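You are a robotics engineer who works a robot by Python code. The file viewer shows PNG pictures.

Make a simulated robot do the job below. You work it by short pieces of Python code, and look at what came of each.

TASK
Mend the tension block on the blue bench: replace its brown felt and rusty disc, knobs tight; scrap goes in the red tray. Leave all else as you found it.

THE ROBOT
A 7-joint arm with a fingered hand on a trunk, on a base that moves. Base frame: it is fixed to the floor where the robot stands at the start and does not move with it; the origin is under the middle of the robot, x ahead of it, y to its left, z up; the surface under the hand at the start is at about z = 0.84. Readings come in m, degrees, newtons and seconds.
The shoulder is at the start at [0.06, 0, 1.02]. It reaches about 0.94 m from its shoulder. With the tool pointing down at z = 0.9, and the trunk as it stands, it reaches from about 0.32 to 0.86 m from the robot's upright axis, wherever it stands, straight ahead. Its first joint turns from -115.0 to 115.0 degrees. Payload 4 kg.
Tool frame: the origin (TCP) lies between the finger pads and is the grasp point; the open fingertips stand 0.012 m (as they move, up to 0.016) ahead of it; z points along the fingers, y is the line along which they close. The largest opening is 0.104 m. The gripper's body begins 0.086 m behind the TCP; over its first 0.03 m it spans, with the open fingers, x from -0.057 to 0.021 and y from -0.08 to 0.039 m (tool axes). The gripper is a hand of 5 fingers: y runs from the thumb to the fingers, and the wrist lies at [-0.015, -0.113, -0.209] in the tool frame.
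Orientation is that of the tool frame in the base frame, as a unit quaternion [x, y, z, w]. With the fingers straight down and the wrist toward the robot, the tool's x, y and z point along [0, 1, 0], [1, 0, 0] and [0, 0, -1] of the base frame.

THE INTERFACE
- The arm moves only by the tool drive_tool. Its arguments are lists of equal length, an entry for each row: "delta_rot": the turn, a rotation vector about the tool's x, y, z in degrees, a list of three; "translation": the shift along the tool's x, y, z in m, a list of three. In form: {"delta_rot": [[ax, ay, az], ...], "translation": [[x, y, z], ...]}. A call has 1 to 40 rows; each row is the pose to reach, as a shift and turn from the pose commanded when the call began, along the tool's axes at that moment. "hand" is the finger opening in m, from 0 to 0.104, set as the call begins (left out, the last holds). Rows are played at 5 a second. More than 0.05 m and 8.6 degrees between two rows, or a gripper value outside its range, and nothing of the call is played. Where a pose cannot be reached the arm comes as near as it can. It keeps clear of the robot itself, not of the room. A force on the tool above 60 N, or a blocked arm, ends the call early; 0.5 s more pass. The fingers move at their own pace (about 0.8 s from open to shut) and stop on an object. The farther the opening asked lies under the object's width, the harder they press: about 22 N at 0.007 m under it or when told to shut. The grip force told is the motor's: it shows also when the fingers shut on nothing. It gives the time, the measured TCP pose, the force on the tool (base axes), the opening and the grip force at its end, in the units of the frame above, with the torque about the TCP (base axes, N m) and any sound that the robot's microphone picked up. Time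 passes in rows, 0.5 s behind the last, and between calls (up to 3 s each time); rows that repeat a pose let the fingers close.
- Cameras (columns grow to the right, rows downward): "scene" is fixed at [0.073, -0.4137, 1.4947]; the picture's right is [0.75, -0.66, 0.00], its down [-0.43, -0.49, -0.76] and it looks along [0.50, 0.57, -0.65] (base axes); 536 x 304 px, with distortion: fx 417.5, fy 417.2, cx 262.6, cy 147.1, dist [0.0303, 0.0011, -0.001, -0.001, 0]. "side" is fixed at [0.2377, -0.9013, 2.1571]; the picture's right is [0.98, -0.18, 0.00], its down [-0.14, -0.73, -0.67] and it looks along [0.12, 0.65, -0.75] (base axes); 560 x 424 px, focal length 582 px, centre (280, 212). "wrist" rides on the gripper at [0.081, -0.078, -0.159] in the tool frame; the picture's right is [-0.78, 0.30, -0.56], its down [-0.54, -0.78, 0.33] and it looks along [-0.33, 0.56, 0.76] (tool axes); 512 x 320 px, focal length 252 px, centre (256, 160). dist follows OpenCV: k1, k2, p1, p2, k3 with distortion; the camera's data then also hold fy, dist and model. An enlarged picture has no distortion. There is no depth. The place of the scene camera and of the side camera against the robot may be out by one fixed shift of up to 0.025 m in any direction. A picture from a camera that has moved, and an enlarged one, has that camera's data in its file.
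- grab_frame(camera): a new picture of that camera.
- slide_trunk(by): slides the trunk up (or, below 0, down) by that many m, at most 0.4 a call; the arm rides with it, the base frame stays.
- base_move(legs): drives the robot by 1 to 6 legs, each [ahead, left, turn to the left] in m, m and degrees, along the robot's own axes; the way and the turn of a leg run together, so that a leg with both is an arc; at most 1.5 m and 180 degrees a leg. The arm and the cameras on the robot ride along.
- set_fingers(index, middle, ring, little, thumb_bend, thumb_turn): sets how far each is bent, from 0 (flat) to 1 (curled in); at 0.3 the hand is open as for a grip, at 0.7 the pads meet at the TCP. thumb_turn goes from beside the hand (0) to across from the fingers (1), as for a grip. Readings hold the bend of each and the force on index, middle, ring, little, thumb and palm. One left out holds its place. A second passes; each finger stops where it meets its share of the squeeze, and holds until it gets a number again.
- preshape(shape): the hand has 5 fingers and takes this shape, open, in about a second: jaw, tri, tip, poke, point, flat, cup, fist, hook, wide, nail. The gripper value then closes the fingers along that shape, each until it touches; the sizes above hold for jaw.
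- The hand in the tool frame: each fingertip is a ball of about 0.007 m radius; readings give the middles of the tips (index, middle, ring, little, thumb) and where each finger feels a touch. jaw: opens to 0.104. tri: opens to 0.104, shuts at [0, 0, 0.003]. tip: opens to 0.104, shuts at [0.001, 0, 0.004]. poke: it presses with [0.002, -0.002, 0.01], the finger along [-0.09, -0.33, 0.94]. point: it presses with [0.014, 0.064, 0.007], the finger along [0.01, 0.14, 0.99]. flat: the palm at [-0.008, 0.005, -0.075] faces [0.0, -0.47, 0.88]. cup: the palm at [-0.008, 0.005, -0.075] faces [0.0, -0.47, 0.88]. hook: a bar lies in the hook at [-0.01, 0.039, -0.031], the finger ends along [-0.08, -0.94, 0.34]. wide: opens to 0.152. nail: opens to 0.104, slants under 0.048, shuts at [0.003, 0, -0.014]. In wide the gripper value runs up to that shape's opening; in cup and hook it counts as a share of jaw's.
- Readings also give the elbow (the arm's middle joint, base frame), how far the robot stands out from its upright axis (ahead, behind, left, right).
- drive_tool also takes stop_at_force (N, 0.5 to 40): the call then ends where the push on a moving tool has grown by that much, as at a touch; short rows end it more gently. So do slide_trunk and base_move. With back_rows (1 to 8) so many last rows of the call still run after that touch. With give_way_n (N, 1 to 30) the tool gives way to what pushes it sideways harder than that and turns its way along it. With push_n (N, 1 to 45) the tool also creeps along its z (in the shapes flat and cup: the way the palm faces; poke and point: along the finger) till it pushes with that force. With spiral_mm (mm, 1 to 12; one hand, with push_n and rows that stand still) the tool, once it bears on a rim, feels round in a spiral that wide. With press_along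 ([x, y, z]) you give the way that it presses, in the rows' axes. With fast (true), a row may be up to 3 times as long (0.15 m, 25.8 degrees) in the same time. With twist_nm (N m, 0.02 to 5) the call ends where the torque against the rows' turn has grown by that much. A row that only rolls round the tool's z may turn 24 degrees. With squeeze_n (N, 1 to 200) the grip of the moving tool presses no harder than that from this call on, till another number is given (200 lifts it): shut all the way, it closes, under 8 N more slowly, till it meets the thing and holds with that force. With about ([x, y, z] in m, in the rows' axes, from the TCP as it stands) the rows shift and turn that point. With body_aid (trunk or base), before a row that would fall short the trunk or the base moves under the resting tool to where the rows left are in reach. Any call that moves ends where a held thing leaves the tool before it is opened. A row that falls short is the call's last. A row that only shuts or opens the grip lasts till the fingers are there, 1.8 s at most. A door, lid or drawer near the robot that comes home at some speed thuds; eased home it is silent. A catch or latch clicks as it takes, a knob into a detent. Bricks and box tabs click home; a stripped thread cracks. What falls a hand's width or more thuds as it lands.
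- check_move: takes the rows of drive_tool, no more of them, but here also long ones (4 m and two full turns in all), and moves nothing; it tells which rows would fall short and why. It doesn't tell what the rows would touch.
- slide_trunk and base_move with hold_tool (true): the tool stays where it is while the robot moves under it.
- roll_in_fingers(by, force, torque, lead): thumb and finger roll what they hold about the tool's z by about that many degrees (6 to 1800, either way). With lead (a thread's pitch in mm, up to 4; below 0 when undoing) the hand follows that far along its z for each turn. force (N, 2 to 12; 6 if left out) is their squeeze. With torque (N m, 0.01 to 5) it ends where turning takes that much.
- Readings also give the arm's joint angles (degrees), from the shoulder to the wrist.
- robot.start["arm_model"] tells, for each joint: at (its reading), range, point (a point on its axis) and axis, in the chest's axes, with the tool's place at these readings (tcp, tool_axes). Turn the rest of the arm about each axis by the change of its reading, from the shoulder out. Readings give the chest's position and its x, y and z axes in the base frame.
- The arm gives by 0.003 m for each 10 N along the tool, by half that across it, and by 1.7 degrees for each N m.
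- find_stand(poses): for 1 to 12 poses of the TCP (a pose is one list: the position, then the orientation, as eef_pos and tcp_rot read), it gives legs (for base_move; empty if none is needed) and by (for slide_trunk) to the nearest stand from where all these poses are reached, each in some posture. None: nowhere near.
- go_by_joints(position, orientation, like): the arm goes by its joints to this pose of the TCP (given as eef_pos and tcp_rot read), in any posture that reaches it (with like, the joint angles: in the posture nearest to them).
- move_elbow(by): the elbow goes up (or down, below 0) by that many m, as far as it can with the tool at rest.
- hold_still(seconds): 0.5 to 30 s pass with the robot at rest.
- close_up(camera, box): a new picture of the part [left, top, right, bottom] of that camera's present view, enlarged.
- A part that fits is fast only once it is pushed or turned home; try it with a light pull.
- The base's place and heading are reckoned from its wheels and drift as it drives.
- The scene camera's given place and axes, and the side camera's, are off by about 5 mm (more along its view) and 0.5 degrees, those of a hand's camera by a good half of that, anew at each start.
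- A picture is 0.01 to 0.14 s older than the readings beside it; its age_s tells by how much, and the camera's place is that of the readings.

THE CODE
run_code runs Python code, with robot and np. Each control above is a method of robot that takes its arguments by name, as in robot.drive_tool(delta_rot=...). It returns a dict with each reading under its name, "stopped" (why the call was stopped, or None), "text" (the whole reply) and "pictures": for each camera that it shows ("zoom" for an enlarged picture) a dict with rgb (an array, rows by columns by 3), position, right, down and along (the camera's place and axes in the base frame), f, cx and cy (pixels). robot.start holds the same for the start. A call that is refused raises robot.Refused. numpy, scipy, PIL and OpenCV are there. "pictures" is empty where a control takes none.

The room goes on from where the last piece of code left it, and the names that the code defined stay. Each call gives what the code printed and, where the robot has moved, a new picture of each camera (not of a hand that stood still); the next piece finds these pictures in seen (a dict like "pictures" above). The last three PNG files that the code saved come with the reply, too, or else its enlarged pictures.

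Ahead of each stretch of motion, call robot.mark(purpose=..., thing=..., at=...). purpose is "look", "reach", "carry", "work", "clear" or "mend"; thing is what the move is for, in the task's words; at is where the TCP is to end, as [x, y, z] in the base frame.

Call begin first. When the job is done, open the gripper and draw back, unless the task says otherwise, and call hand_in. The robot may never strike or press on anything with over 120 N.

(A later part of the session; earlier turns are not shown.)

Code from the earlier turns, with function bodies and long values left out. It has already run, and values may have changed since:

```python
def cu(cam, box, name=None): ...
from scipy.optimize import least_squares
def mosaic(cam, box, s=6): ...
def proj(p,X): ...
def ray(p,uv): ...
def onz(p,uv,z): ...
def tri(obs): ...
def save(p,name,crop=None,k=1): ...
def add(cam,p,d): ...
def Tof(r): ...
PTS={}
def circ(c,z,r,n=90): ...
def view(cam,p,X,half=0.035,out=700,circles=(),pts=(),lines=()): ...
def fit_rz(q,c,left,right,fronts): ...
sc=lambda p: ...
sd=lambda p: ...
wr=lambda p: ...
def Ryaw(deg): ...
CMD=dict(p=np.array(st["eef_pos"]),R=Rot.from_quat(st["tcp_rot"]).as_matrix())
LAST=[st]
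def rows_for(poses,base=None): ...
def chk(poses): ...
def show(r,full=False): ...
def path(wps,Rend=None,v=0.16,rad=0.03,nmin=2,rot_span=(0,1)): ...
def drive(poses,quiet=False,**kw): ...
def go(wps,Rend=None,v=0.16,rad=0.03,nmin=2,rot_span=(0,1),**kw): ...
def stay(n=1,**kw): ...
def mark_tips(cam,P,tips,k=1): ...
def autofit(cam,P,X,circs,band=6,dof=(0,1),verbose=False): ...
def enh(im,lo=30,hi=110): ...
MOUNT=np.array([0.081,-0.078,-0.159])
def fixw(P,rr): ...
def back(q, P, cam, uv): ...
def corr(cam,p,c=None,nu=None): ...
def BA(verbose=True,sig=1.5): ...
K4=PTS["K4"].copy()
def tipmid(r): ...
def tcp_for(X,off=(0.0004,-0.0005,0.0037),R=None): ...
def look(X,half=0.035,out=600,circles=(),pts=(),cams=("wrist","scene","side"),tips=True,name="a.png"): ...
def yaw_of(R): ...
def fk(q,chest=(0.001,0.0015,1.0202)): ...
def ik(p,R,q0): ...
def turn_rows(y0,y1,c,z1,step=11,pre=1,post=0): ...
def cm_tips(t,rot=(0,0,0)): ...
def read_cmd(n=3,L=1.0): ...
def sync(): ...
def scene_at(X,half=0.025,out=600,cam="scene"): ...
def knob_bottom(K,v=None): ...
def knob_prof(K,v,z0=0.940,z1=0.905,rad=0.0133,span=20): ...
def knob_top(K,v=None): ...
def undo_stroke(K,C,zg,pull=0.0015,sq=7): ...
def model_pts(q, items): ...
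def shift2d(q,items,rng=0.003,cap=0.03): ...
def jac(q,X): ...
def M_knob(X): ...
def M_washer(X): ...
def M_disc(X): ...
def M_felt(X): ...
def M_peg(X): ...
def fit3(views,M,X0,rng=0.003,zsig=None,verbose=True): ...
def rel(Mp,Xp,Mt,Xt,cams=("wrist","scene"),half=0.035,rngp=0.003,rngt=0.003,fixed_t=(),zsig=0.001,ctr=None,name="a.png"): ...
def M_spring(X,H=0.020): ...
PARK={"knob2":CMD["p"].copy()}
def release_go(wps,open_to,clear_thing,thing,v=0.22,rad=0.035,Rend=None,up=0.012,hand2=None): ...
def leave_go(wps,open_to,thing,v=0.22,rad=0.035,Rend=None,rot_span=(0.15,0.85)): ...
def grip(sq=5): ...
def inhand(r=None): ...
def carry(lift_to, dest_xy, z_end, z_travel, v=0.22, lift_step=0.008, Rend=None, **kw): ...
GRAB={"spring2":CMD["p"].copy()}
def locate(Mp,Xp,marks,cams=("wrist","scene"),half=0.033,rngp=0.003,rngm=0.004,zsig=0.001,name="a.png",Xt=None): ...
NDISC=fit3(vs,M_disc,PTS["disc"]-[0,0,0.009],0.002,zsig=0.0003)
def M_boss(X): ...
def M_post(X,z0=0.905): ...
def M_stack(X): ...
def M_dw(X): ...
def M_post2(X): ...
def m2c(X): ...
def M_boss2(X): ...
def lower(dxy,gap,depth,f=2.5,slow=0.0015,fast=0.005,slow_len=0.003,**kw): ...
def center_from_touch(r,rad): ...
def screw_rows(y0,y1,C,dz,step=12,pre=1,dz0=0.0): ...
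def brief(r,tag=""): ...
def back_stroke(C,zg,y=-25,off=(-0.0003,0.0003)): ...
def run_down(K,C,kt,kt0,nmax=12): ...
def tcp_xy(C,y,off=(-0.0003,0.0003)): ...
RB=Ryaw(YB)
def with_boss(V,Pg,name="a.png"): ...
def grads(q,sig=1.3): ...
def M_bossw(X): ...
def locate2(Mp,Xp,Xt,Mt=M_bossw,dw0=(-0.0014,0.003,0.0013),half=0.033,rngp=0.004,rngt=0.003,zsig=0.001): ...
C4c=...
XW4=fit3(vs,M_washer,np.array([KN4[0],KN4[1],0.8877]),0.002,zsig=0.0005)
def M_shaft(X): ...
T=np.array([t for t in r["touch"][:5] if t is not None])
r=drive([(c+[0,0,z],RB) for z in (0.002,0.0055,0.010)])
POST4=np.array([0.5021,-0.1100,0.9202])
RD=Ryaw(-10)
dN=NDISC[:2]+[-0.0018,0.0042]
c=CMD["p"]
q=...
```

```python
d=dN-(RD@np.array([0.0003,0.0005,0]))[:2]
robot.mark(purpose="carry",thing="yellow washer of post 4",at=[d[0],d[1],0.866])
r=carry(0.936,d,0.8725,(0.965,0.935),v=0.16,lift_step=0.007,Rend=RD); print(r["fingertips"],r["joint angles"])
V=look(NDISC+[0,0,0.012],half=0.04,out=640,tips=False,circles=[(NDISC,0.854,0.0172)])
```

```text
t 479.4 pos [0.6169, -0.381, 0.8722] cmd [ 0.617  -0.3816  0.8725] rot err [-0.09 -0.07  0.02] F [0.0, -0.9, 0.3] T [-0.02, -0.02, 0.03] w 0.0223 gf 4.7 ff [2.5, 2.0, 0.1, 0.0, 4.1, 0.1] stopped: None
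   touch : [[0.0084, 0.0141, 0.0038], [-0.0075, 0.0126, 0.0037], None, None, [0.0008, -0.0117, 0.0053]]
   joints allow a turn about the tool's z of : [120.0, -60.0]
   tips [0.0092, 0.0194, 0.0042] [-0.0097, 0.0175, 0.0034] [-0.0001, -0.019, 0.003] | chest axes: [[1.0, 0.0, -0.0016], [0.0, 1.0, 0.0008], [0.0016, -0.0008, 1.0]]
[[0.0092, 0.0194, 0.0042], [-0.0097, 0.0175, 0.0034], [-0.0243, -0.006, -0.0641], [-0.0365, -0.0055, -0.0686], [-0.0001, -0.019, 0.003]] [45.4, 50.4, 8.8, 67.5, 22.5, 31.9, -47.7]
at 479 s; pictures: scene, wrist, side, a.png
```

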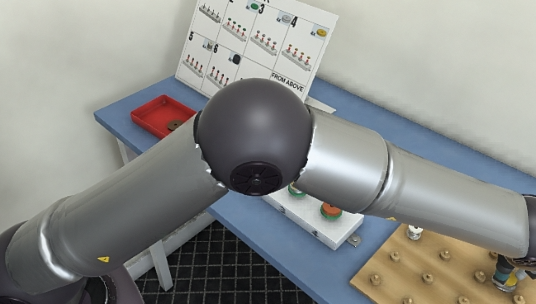

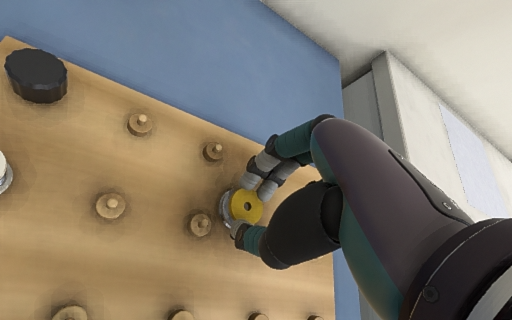

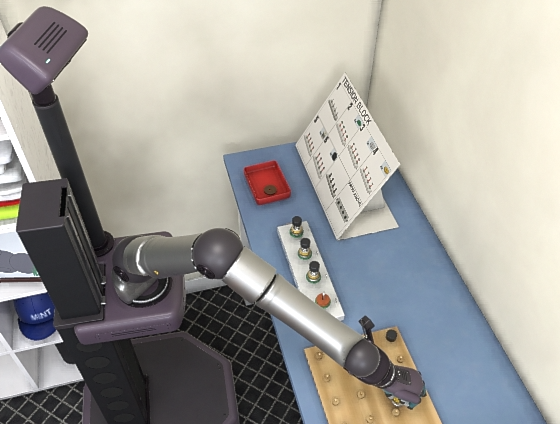

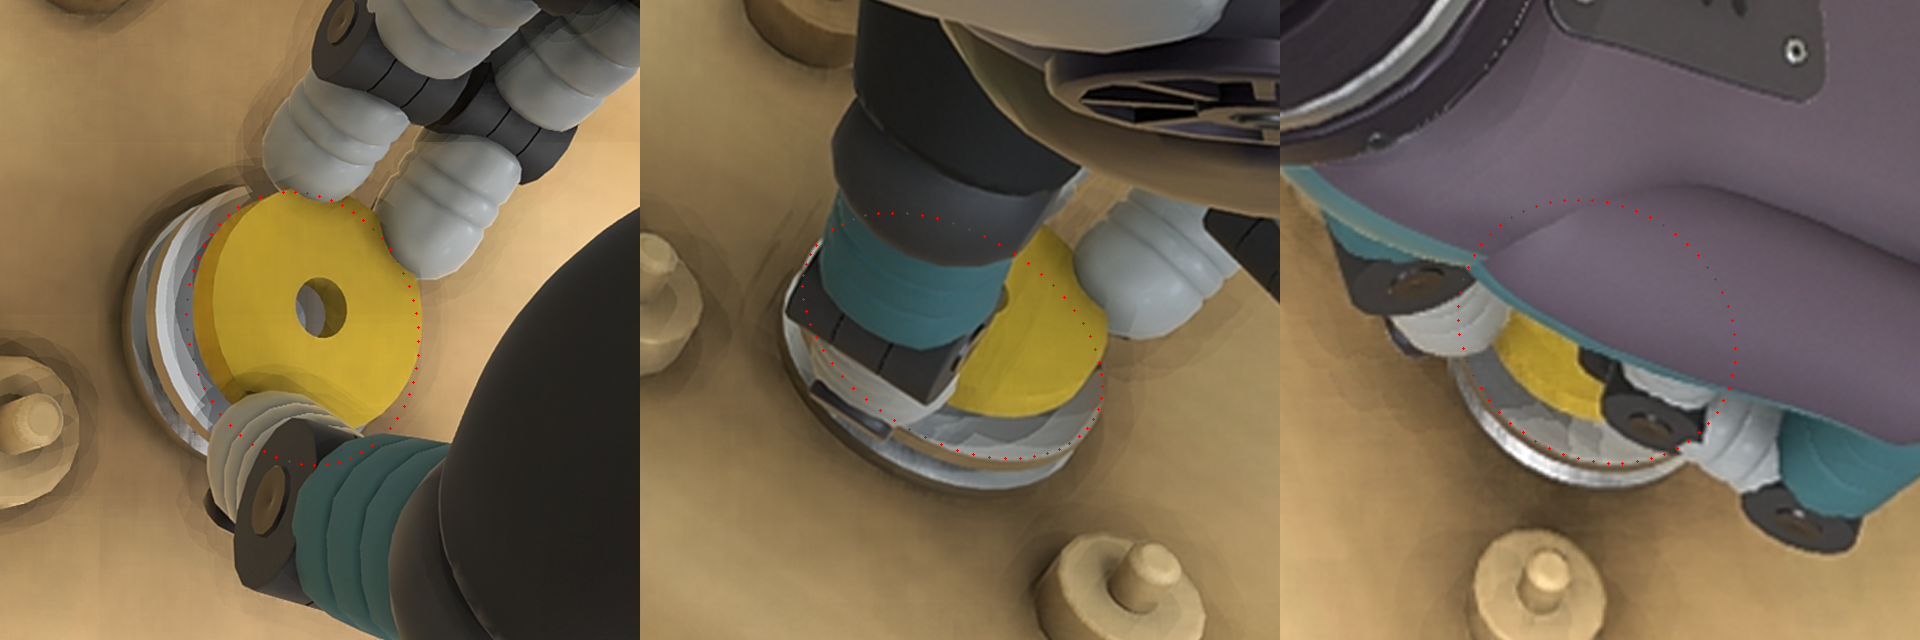

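```python
def M_dfront(X): x,y,z=X; return [(x,y,z+0.002,0.0172,"front"),(x,y,z+0.007,0.0172,"front"),(x,y,z+0.009,0.0172,"front"),(x,y,z,0.0172,"front")]
X,V=locate2(M_washer,NDISC+[0,0,0.016],NDISC,Mt=M_dfront,dw0=(-0.0018,0.0042,0.002),half=0.036,rngt=0.002,rngp=0.003)
vs=scene_at(NDISC+[0,0,0.012],0.036,640,"side")
X3=fit3([V["wrist"],V["scene"],vs],M_washer,X,0.0012,zsig=0.002); print((X3-NDISC)*1000)
save(np.hstack([V["wrist"]["rgb"],V["scene"]["rgb"],vs["rgb"]]),"a.png")
```

```text
target shift [-0.52 -0.64] 0.71
   fit [ 0.6186 -0.3851  0.8592] scores [0.61, 0.28] resid mm [ 0.19 -0.01 -0.13 -0.04 -0.36]
   minus target mm [-0.75  0.48 14.21]
   fit [ 0.6188 -0.3852  0.8591] scores [0.61, 0.28, 0.14] resid mm [ 0.06 -0.03 -0.08 -0.09 -0.03  0.11 -0.01]
[-0.55112172  0.45347736 14.10825626]
at 479 s; pictures: a.png
```

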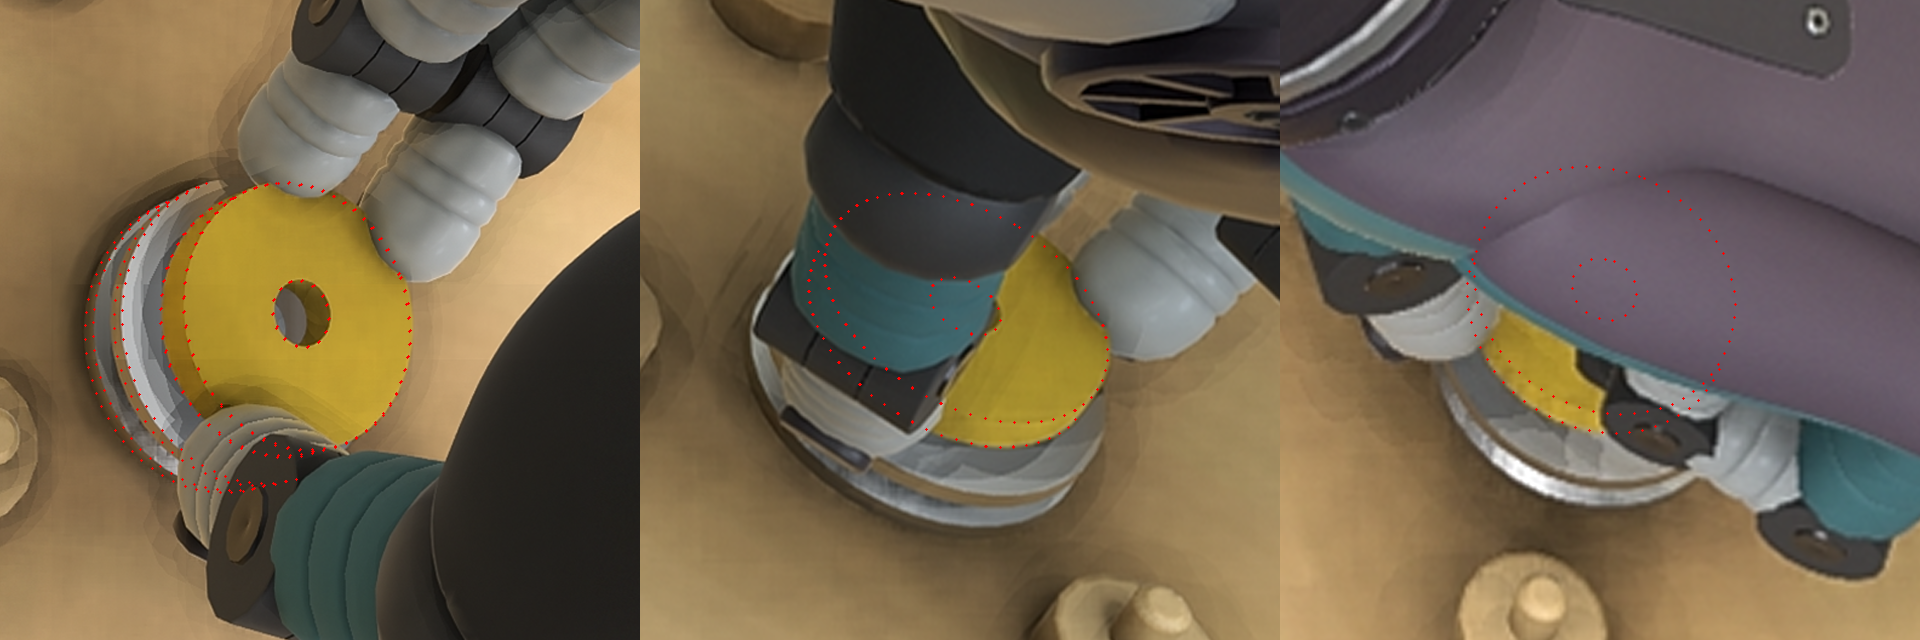

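```python
c=CMD["p"].copy()
r=drive([(c+[0.00055,-0.00045,-z],RD) for z in (0.002,0.0036,0.0048)],stop_at_force=3)
if r["stopped"]: sync()
def M_dtop(X): x,y,z=X; return [(x,y,z+0.002,0.0172,"front"),(x,y,z+0.007,0.0172,"front"),(x,y,z+0.009,0.0172,"front")]
X,V=locate2(M_washer,NDISC+[0,0,0.0093],NDISC,Mt=M_dfront,dw0=(-0.0018,0.0042,0.002),half=0.036,rngt=0.0025,rngp=0.002)
```

```text
t 480.4 pos [0.6181, -0.3826, 0.8685] cmd [ 0.6175 -0.3821  0.8677] rot err [-0.1  -0.24  0.02] F [0.7, -0.7, 1.4] T [-0.05, -0.05, 0.0] w 0.0225 gf 5.1 ff [2.5, 3.6, 0.0, 0.0, 4.0, 0.0] stopped: None
   touch : [[0.0082, 0.0128, 0.0038], [-0.0054, 0.0141, 0.0072], None, None, [0.0016, -0.0131, 0.0044]]
   joints allow a turn about the tool's z of : [120.0, -60.0]
   tips [0.0092, 0.0194, 0.0042] [-0.0097, 0.0175, 0.0034] [-0.0001, -0.019, 0.003] | chest axes: [[1.0, 0.0, -0.0015], [0.0, 1.0, 0.0007], [0.0015, -0.0007, 1.0]]
   target shift [ 0.69 -1.2 ] 0.67
   fit [ 0.6194 -0.3858  0.8559] scores [0.6, 0.28] resid mm [ 0.16 -0.19 -0.2   0.19  0.31]
   minus target mm [ 0.06 -0.22 10.87]
at 480 s; pictures: scene, wrist, side, a.png
```

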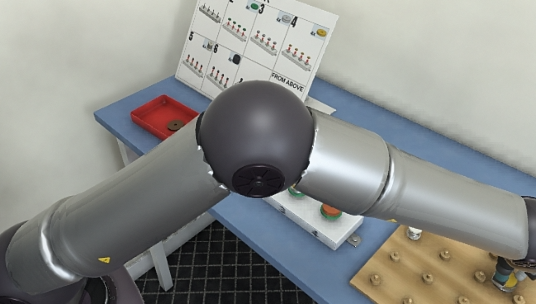

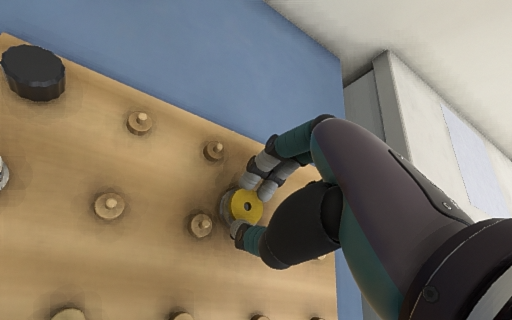

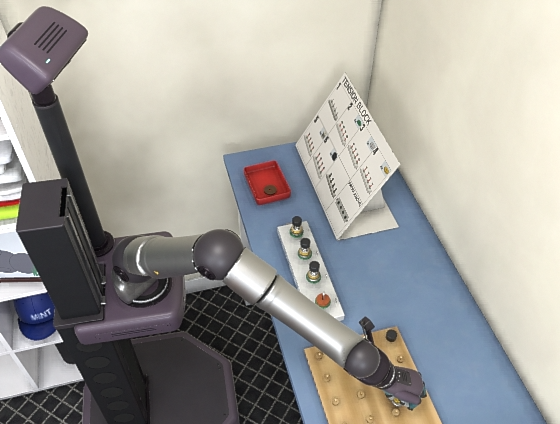

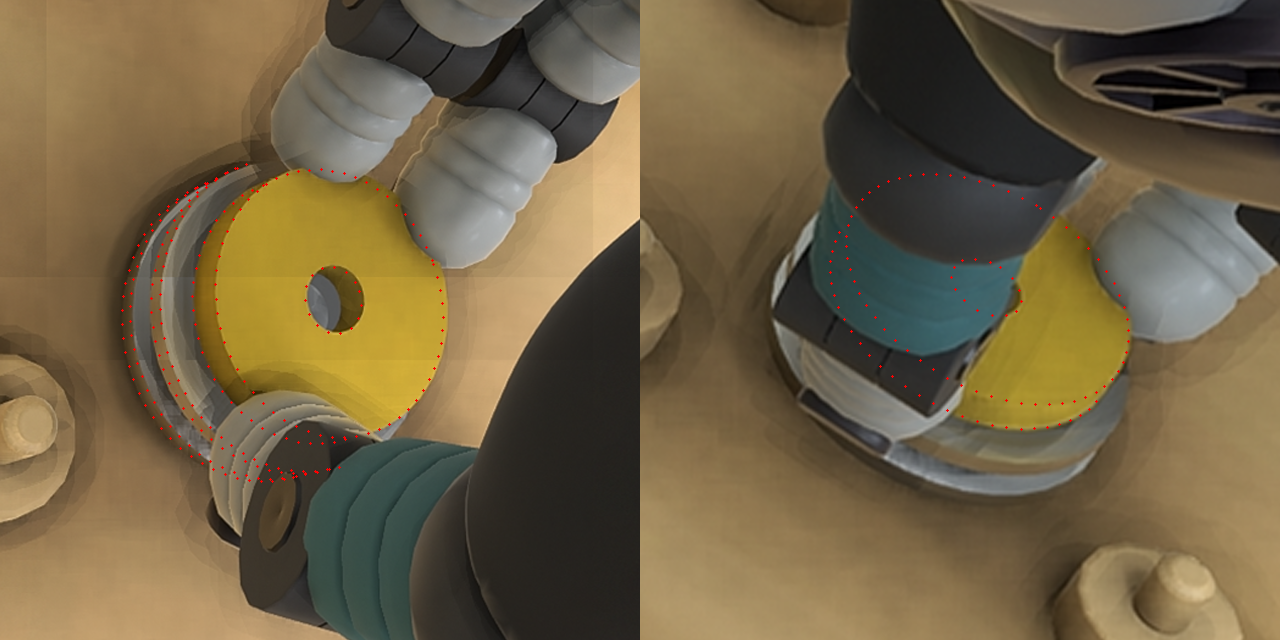

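```python
Xd=fit3([V["scene"]],M_dfront,NDISC,0.0015,zsig=0.0001); print((Xd-NDISC)*1000)
PARK["newdisc"]=CMD["p"].copy(); c=CMD["p"].copy()
g=np.r_[C4c-(RB@np.array([-0.0003,0.0002,0]))[:2],0.8912]
robot.mark(purpose="clear",thing="yellow washer of post 4",at=(c+[0,0,0.01]).tolist())
drive([(c,RD),(c,RD),(c+[0,0,0.004],RD)],hand=0.036,quiet=True)
robot.mark(purpose="reach",thing="rusty disc",at=g.tolist())
r=go([[c[0],c[1],0.935],[g[0],g[1],0.975],g],RB,0.2,0.035,rot_span=(0.15,0.75),hand=0.043); print(r["joint angles"])
vs=[scene_at(NDISC+[0,0,0.008],0.028,600),scene_at(NDISC+[0,0,0.008],0.028,600,"side")]
Xw=fit3(vs,M_washer,NDISC+[0,0,0.009],0.003,zsig=0.0002); Xd=fit3(vs,M_dw,NDISC,0.002,zsig=0.0002); print("washer minus disc, mm",(Xw-Xd)*1000)
save(np.hstack([v["rgb"] for v in vs]),"b.png")
V=look([K4[0],K4[1],0.888],half=0.036,out=640,circles=[(POST4,0.8878,0.0172)],cams=("wrist","scene"))
```

```text
fit [ 0.619  -0.3857  0.845 ] scores [0.61] resid mm [ 0. -0. -0.]
[-0.33371294 -0.0764383   0.        ]
t 486.5 pos [0.5008, -0.1079, 0.8906] cmd [ 0.5019 -0.1087  0.8912] rot err [-0.26  0.02  0.03] F [-0.6, 0.1, 0.6] T [-0.02, -0.03, -0.01] w 0.0424 gf 0.1 ff [0.0, 0.1, 0.0, 0.0, 0.0, 0.1] stopped: None
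   joints allow a turn about the tool's z of : [170.0, -20.0]
   tips [0.0091, 0.028, 0.0043] [-0.0094, 0.0291, 0.0035] [0.0003, -0.0305, 0.003] | chest axes: [[1.0, 0.0, -0.0012], [0.0, 1.0, -0.0007], [0.0012, 0.0007, 1.0]]
[-33.0, 24.3, -46.0, 118.2, -20.4, 15.3, 57.4]
   fit [ 0.6191 -0.3857  0.8539] scores [0.8, 0.58] resid mm [ 0.08 -0.03 -0.06 -0.04 -0.05]
   fit [ 0.6194 -0.3858  0.8449] scores [0.68, 0.75] resid mm [ 0.12 -0.   -0.08 -0.1  -0.08]
washer minus disc, mm [-0.24045219  0.10760958  9.02665151]
at 486 s; pictures: scene, wrist, side, b.png, a.png
```

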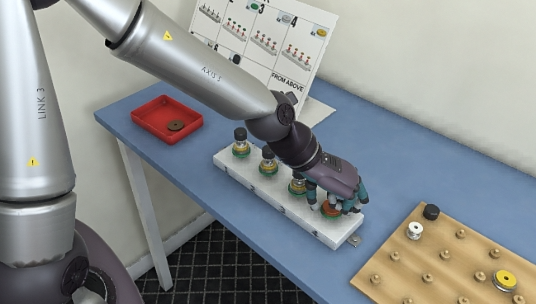

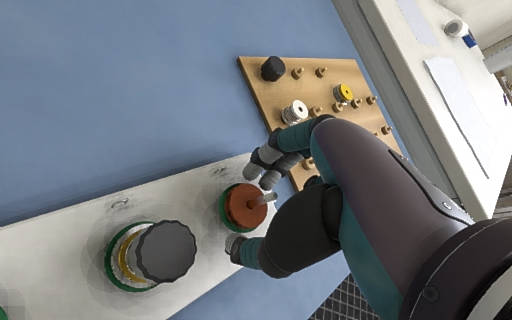

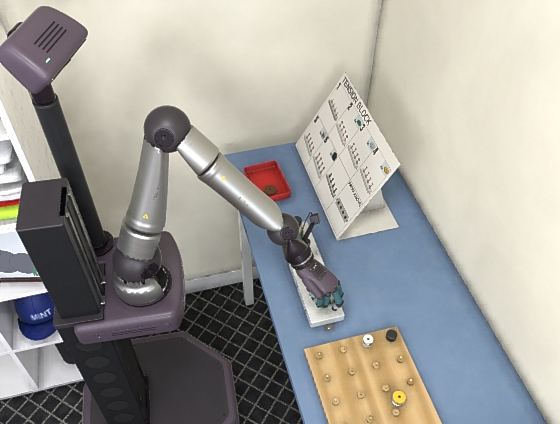

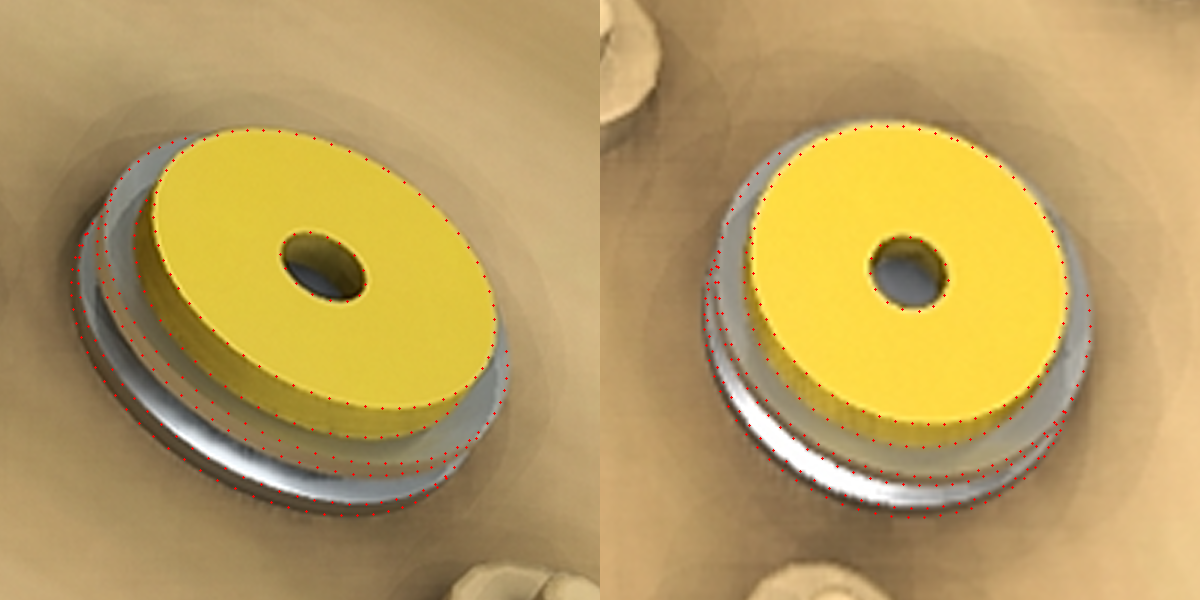

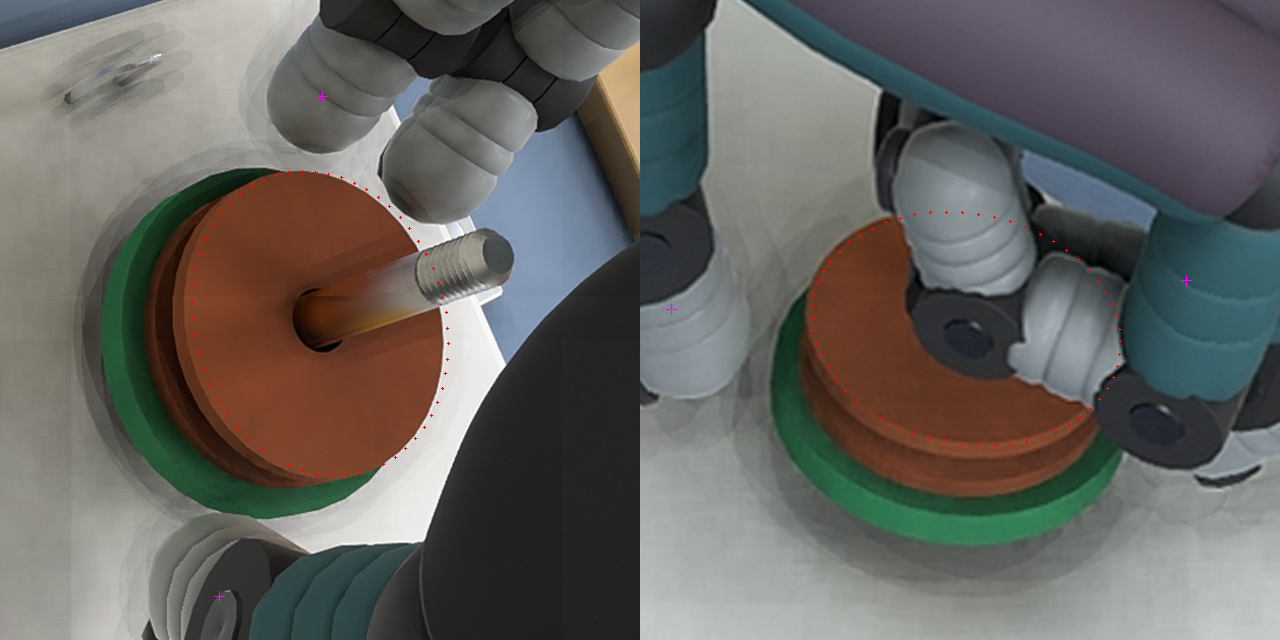

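```python
r=grip(7)
T=np.array([t for t in r["touch"][:5] if t is not None]); print(T)
if len(T)==3 and T[:,2].max()<0.0058:
    robot.mark(purpose="carry",thing="rusty disc",at=[0.436,0.388,0.864])
    r=carry(0.937,(0.436,0.388),0.864,(0.995,0.975),v=0.23,lift_step=0.009,Rend=Ryaw(0)); print(r["joint angles"])
    V=look([0.436,0.375,0.86],half=0.08,out=640,cams=("wrist","scene","side"))
```

```text
t 487.9 pos [0.5011, -0.1083, 0.8909] cmd [ 0.5019 -0.1087  0.8912] rot err [-0.26  0.02  0.03] F [0.8, 0.2, 1.2] T [-0.02, 0.01, -0.01] w 0.0274 gf 6.9 ff [3.6, 3.0, 0.0, 0.0, 5.7, 0.1] stopped: None
   mean force : [0.34, -0.5, -0.22]
   touch : [[0.0084, 0.0175, 0.0037], [-0.0062, 0.017, 0.0066], None, None, [0.0009, -0.0148, 0.0024]]
   joints allow a turn about the tool's z of : [170.0, -20.0]
   tips [0.0094, 0.0221, 0.0041] [-0.0093, 0.0217, 0.0038] [-0.0005, -0.0207, 0.0032] | chest axes: [[1.0, 0.0, -0.0012], [0.0, 1.0, -0.0006], [0.0012, 0.0006, 1.0]]
[[ 0.0084  0.0175  0.0037]
 [-0.0062  0.017   0.0066]
 [ 0.0009 -0.0148  0.0024]]
at 488 s; pictures: scene, wrist, side
```

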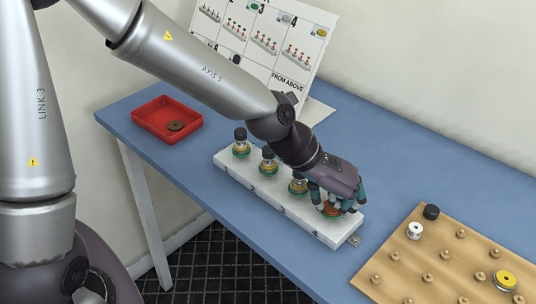

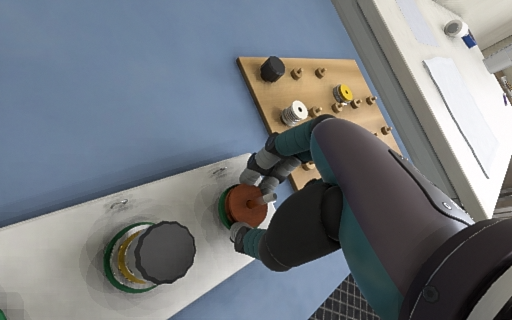

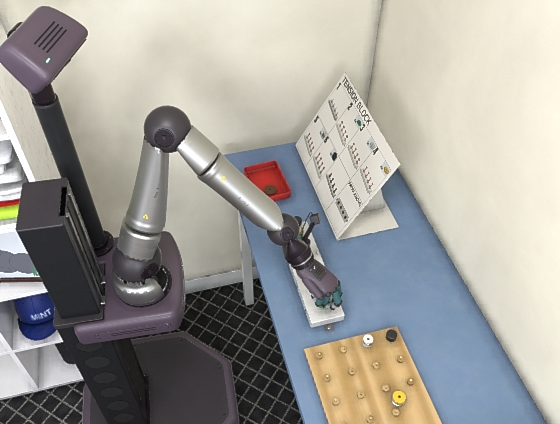

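```python
c=CMD["p"].copy()
robot.mark(purpose="carry",thing="rusty disc",at=[0.436,0.388,0.864])
r=drive([(c+[0,0,z],RB) for z in (0.0025,0.007,0.012)])
V=look([K4[0],K4[1],0.89],half=0.036,out=640,circles=[(POST4,0.8738,0.020)],cams=("wrist","scene"))
```

```text
t 489.0 pos [0.5011, -0.1081, 0.9028] cmd [ 0.5019 -0.1087  0.9032] rot err [-0.21 -0.09  0.03] F [-0.7, -0.3, 0.3] T [0.0, 0.04, -0.02] w 0.0274 gf 7.8 ff [3.4, 2.4, 0.0, 0.0, 6.4, 0.1] stopped: None
   touch : [[0.0078, 0.0162, 0.0044], [-0.0059, 0.0158, 0.0034], None, None, [0.0022, -0.0153, 0.0033]]
   joints allow a turn about the tool's z of : [170.0, -20.0]
   tips [0.0094, 0.021, 0.0045] [-0.0089, 0.0216, 0.003] [-0.0005, -0.0207, 0.0032] | chest axes: [[1.0, 0.0, -0.001], [0.0, 1.0, -0.0007], [0.001, 0.0007, 1.0]]
at 489 s; pictures: scene, wrist, side, a.png
```

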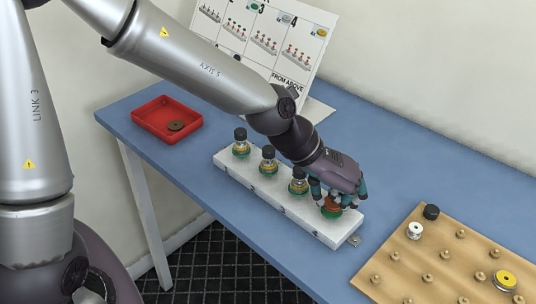

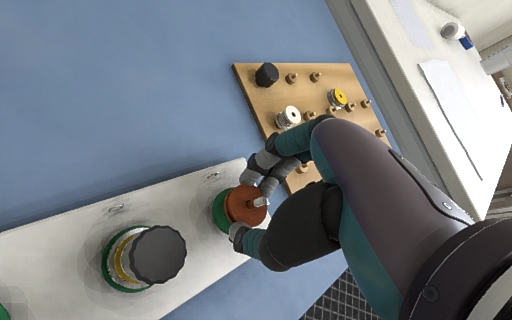

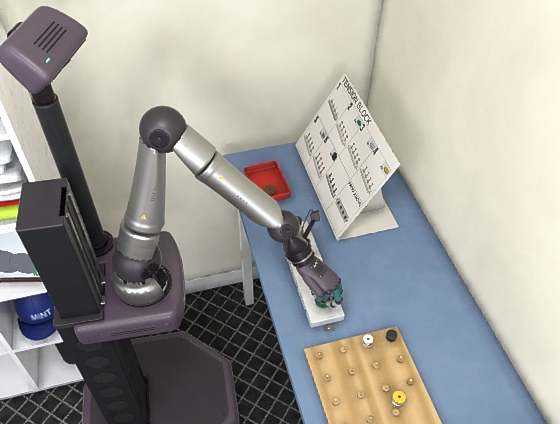

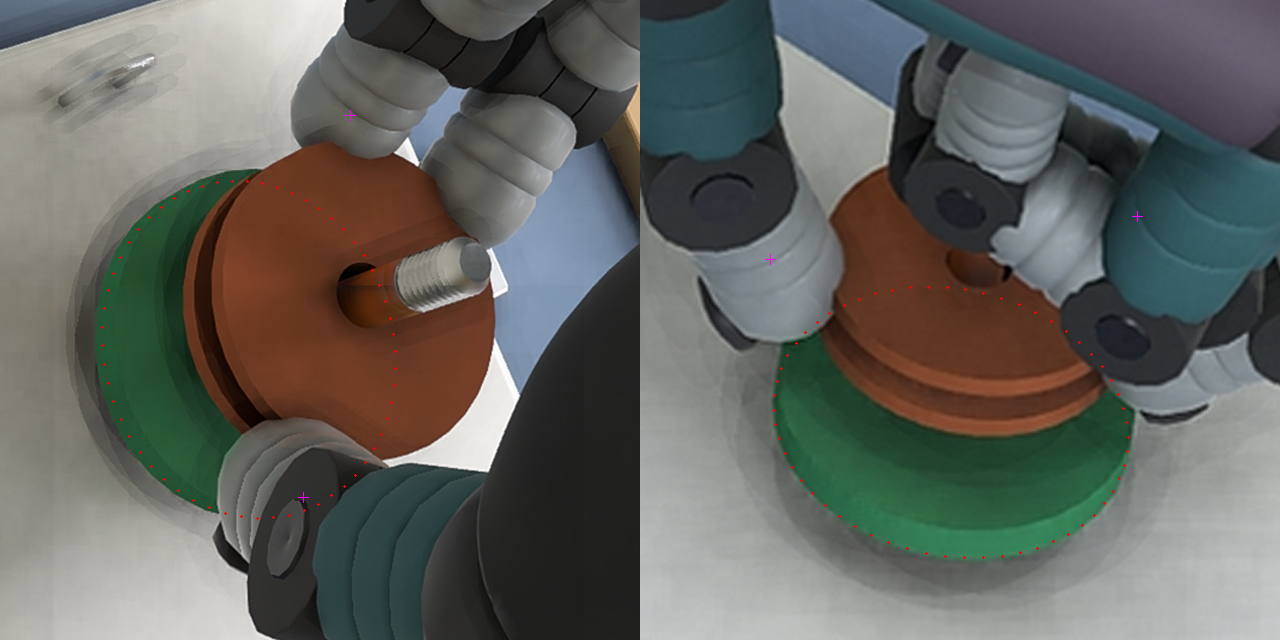

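```python
r=carry(0.937,(0.437,0.387),0.863,(0.995,0.975),v=0.23,lift_step=0.010,Rend=Ryaw(8)); print(r["joint angles"],r["elbow"])
V=look([0.437,0.375,0.86],half=0.08,out=640,cams=("wrist","scene","side"))
vs=[scene_at([K4[0],K4[1],0.892],0.034,600),scene_at([K4[0],K4[1],0.892],0.034,600,"side")]
XF4=fit3(vs,M_felt,np.array([POST4[0],POST4[1],0.8738]),0.002,zsig=0.0005); XP4=fit3(vs,M_shaft,POST4,0.0015,zsig=0.0003)
save(np.hstack([v["rgb"] for v in vs]),"b.png")
```

```text
t 494.4 pos [0.437, 0.3855, 0.8636] cmd [0.437 0.387 0.863] rot err [ 0.09 -0.08 -0.13] F [-0.7, -0.5, -0.6] T [0.02, -0.01, 0.02] w 0.0268 gf 6.9 ff [3.5, 2.3, 0.0, 0.0, 5.8, 0.0] stopped: None
   touch : [[0.0079, 0.0172, 0.0035], [-0.006, 0.0162, 0.0028], None, None, [0.0019, -0.0161, 0.0025]]
   joints allow a turn about the tool's z of : [140.0, -230.0]
   tips [0.0094, 0.021, 0.0045] [-0.0089, 0.0216, 0.003] [0.0012, -0.0215, 0.0024] | chest axes: [[1.0, 0.0, -0.0008], [0.0, 1.0, -0.002], [0.0008, 0.002, 1.0]]
[-73.5, 35.5, -26.6, 100.9, -29.8, 22.7, 72.3] [0.1185, 0.1944, 1.3053]
   fit [ 0.502  -0.11    0.8739] scores [0.82, 0.69] resid mm [-0.11 -0.17  0.02  0.21  0.04]
   fit [ 0.5025 -0.1093  0.9201] scores [0.73, 0.5] resid mm [-0.26 -0.76 -0.09  0.77 -0.07]
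at 494 s; pictures: scene, wrist, side, a.png, b.png
```

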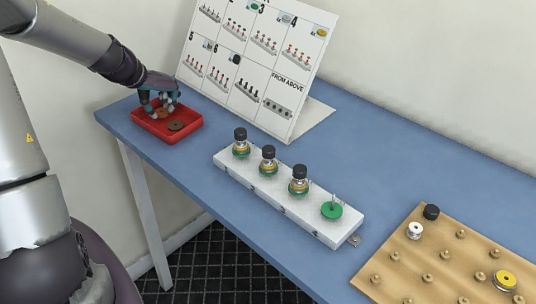

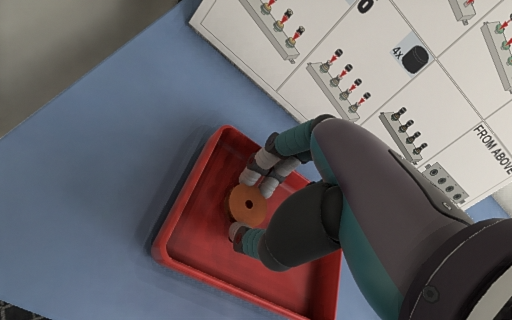

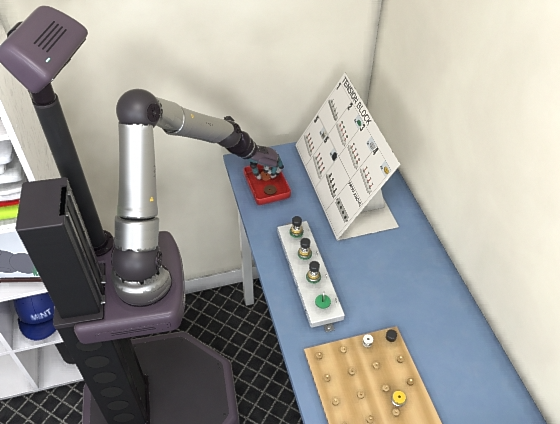

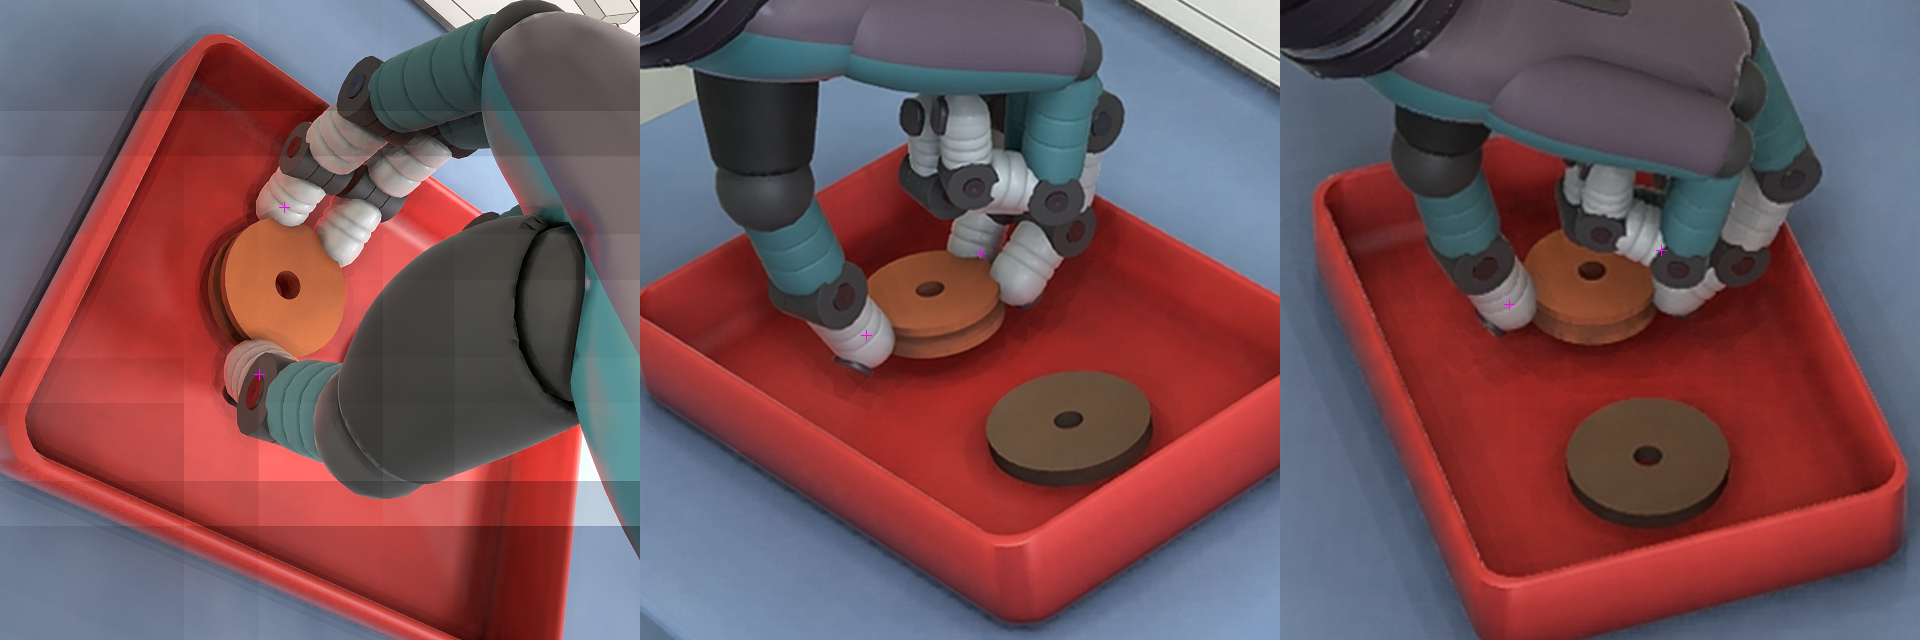

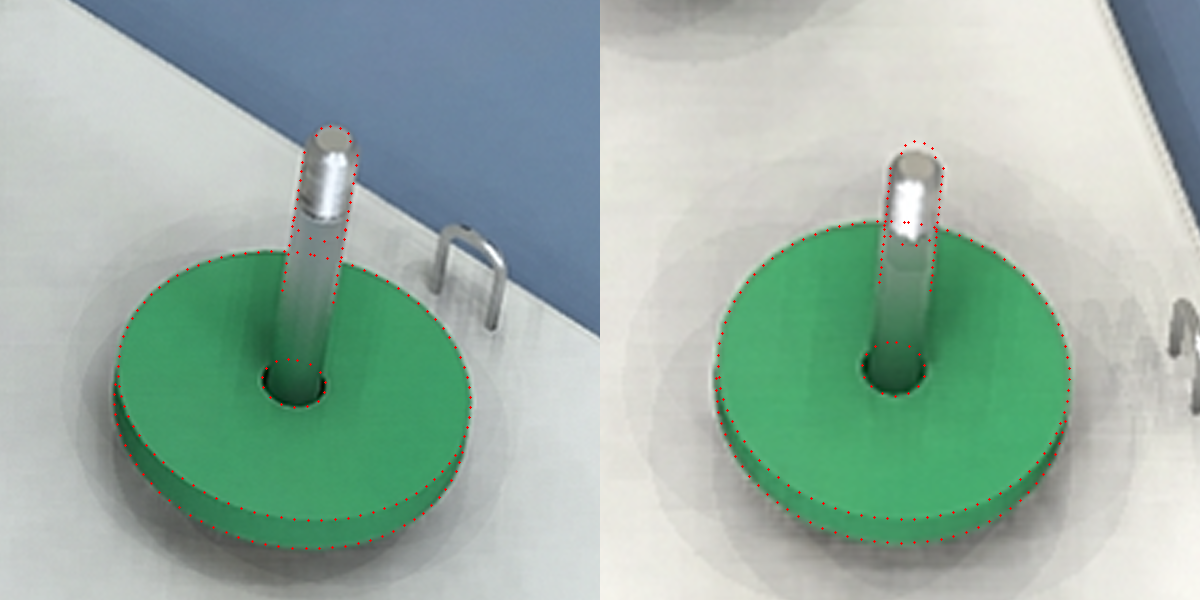

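```python
c=CMD["p"].copy(); g=np.array([0.6188,-0.3815,0.8628])
robot.mark(purpose="clear",thing="rusty disc",at=[c[0],c[1],0.90])
drive([(c,CMD["R"]),(c,CMD["R"]),(c+[0,0,0.008],CMD["R"])],hand=0.041,quiet=True)
robot.mark(purpose="reach",thing="new disc with the washer",at=g.tolist())
r=go([[c[0],c[1],1.01],[g[0],g[1],0.985],g],RD,v=0.235,rad=0.06,rot_span=(0.15,0.8)); print(r["joint angles"],r["fingertips"])
V=look(NDISC+[0,0,0.008],half=0.04,out=640,tips=False,cams=("wrist","scene"),name=None)
save(np.hstack([V["wrist"]["rgb"],V["scene"]["rgb"],scene_at([0.44,0.365,0.85],0.1,640,"side")["rgb"]]),"a.png")
```

```text
t 504.1 pos [0.6201, -0.3815, 0.8631] cmd [ 0.6188 -0.3815  0.8628] rot err [-0.07  0.09 -0.07] F [-0.5, 0.6, -0.1] T [-0.01, 0.02, -0.02] w 0.0408 gf 0.1 ff [0.0, 0.1, 0.0, 0.0, 0.0, 0.0] stopped: None
   joints allow a turn about the tool's z of : [120.0, -60.0]
   tips [0.0093, 0.0277, 0.0042] [-0.0086, 0.0271, 0.004] [0.0, -0.0287, 0.0027] | chest axes: [[1.0, 0.0, -0.0017], [0.0, 1.0, 0.0006], [0.0017, -0.0006, 1.0]]
[30.0, 52.5, -18.6, 67.1, 54.0, 38.9, -64.0] [[0.0093, 0.0277, 0.0042], [-0.0086, 0.0271, 0.004], [-0.0257, -0.0079, -0.0548], [-0.037, -0.0079, -0.0624], [0.0, -0.0287, 0.0027]]
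at 504 s; pictures: scene, wrist, side, a.png
```

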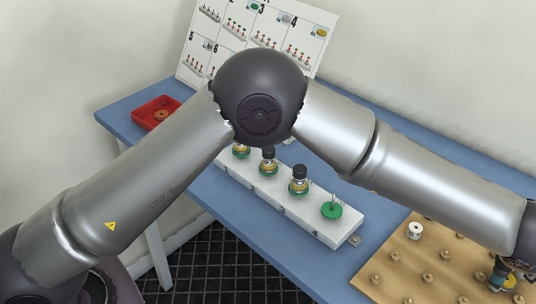

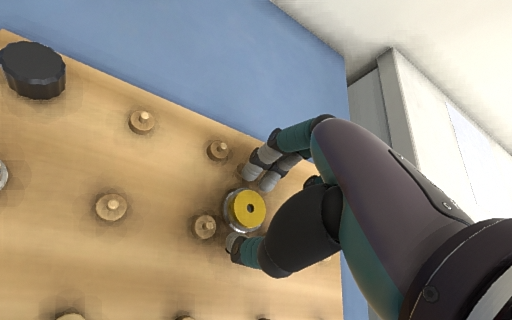

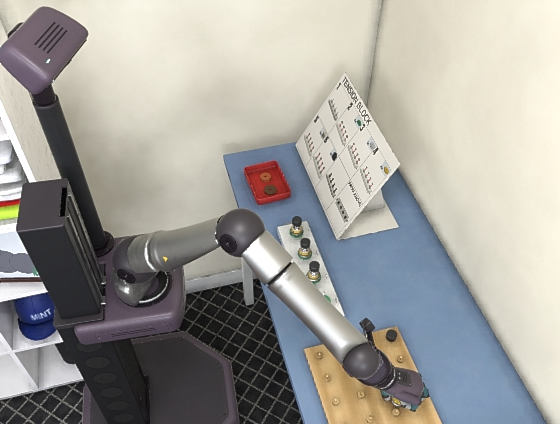

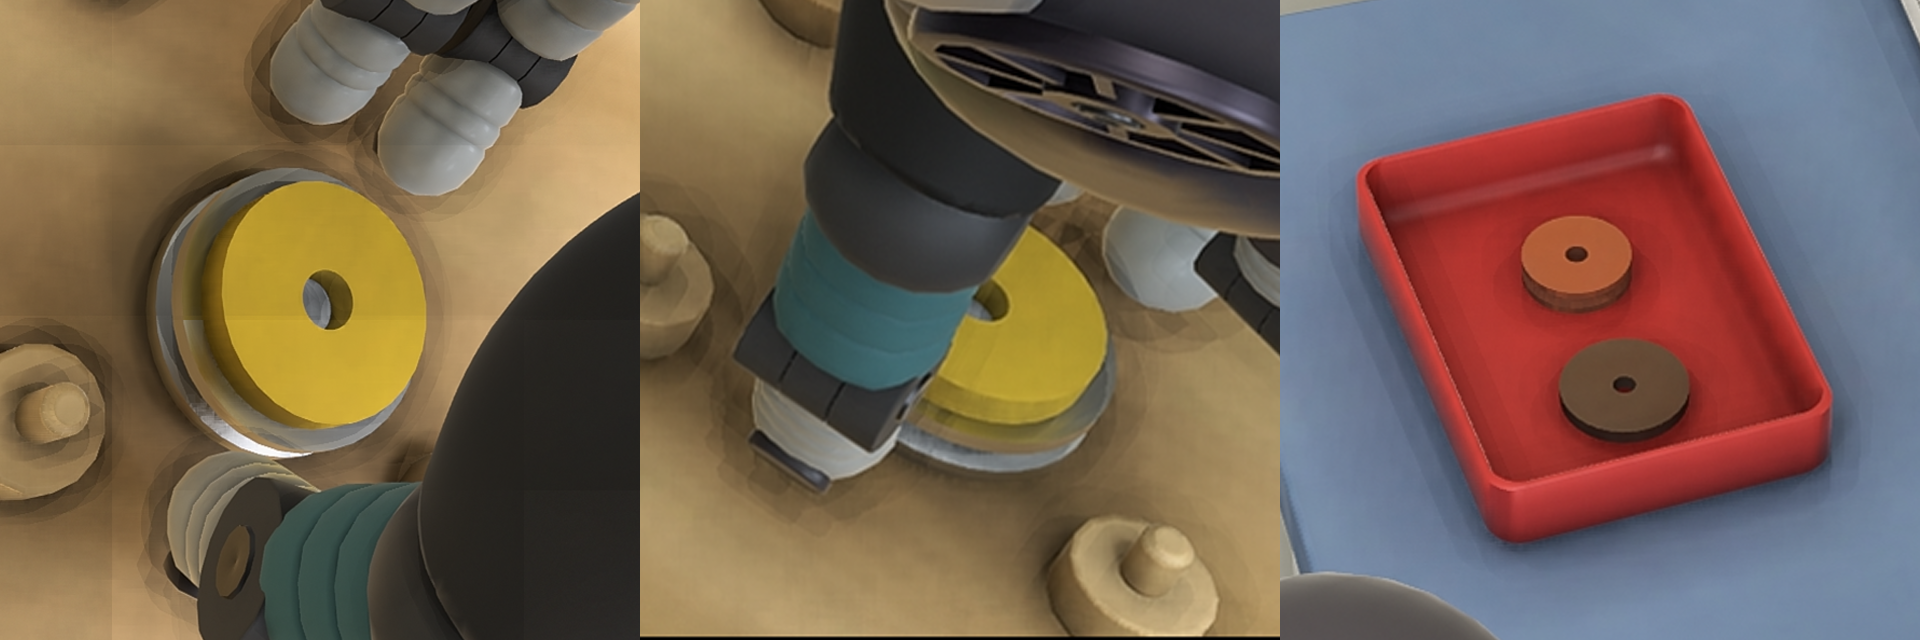

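```python
def in_tool(M,ztop_guess,thick,zs,half=0.036):
    rr=LAST[0]; p,R=Tof(rr)
    V=look(p-[0,0,0.005],half,700,cams=("wrist",),tips=False,name=None); P=V["wrist"]["P"]
    P=dict(P); P["position"]=p+R@MOUNT; P["key"]=None
    out=[]
    for z in zs:
        X=p+R@np.array([0,0,z+thick]); q=view("wrist",P,p-[0,0,0.005],half,700)
        s,val,ppm=shift2d(q,M(X),0.004,cap=0.06); J=jac(q,X)[:,:2]; d=np.linalg.solve(J,s)
        X=X+np.r_[d,0]; s,val,ppm=shift2d(q,M(X),0.0005,cap=0.06)
        out.append((z,(R.T@(X-p))[:2].round(4).tolist(),round(val,3)))
    return out
for o in in_tool(M_washer,0,0.005,np.arange(-0.004,0.0051,0.001)): print(o)
```

```text
(np.float64(-0.004), [0.0032, -0.0038], 0.453)
(np.float64(-0.003), [0.0031, -0.003], 0.492)
(np.float64(-0.002), [0.0026, -0.0025], 0.536)
(np.float64(-0.001), [0.0019, -0.0021], 0.576)
(np.float64(0.0), [0.0014, -0.0017], 0.61)
(np.float64(0.001), [0.0009, -0.0012], 0.752)
(np.float64(0.002), [0.0004, -0.0007], 0.834)
(np.float64(0.003), [-0.0001, -0.0002], 0.811)
(np.float64(0.004), [-0.0005, 0.0002], 0.72)
(np.float64(0.005000000000000001), [-0.001, 0.0006], 0.635)
at 504 s; pictures: 927_zoom.png, 928_zoom.png, 929_zoom.png
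```

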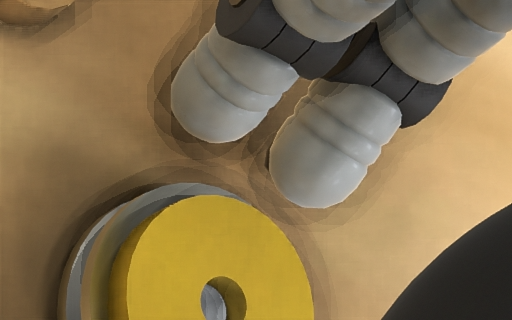

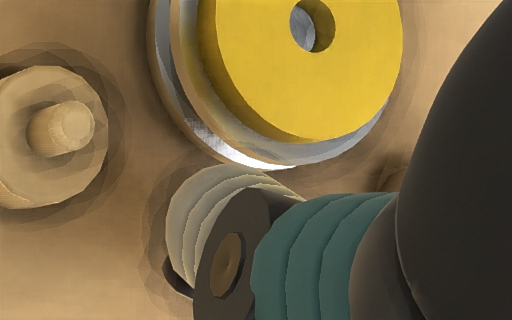

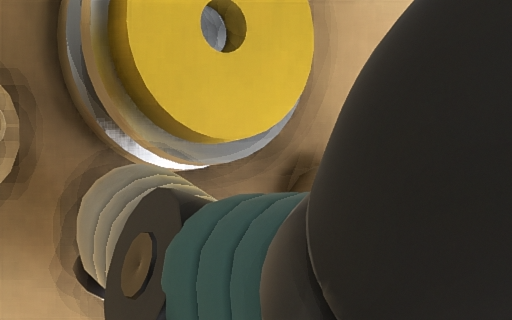

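```python
c=CMD["p"].copy(); n=6
rows=[(c+[-0.0003,0,-0.0008*k],RD) for k in range(1,n+1)]
r=drive(rows,stop_at_force=2.5)
if r["stopped"]: sync()
print(CMD["p"],r["finger forces"],r.get("touch"))
```

```text
t 506.0 pos [0.6182, -0.3814, 0.861] cmd [ 0.6182 -0.3814  0.861 ] rot err [-0.07  0.09 -0.07] F [-0.3, -0.1, 0.7] T [0.0, 0.0, 0.0] w 0.0407 gf 0.1 ff [0.6, 0.0, 0.0, 0.0, 0.1, 0.0] stopped: stopped in row 6: the force on the tool changed by as much as was asked; the commanded pose now lies on the row's line, as far along as the tool got
   touch : [[0.0129, 0.0292, 0.0117], None, None, None, None]
   joints allow a turn about the tool's z of : [120.0, -60.0]
   stopped in row 6 : the force on the tool changed by as much as was asked; the commanded pose now lies on the row's line, as far along as the tool got
   tips [0.0087, 0.0274, 0.0046] [-0.0086, 0.0271, 0.004] [0.0, -0.0287, 0.0027] | stopped in row 6: the force on the tool changed by as much as was asked; the commanded pose now lies on the row's line, as far along as the tool got
[ 0.61840921 -0.38114646  0.85989176] [0.6, 0.0, 0.0, 0.0, 0.1, 0.0] [[0.0129, 0.0292, 0.0117], None, None, None, None]
at 506 s; pictures: scene, wrist, side
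```

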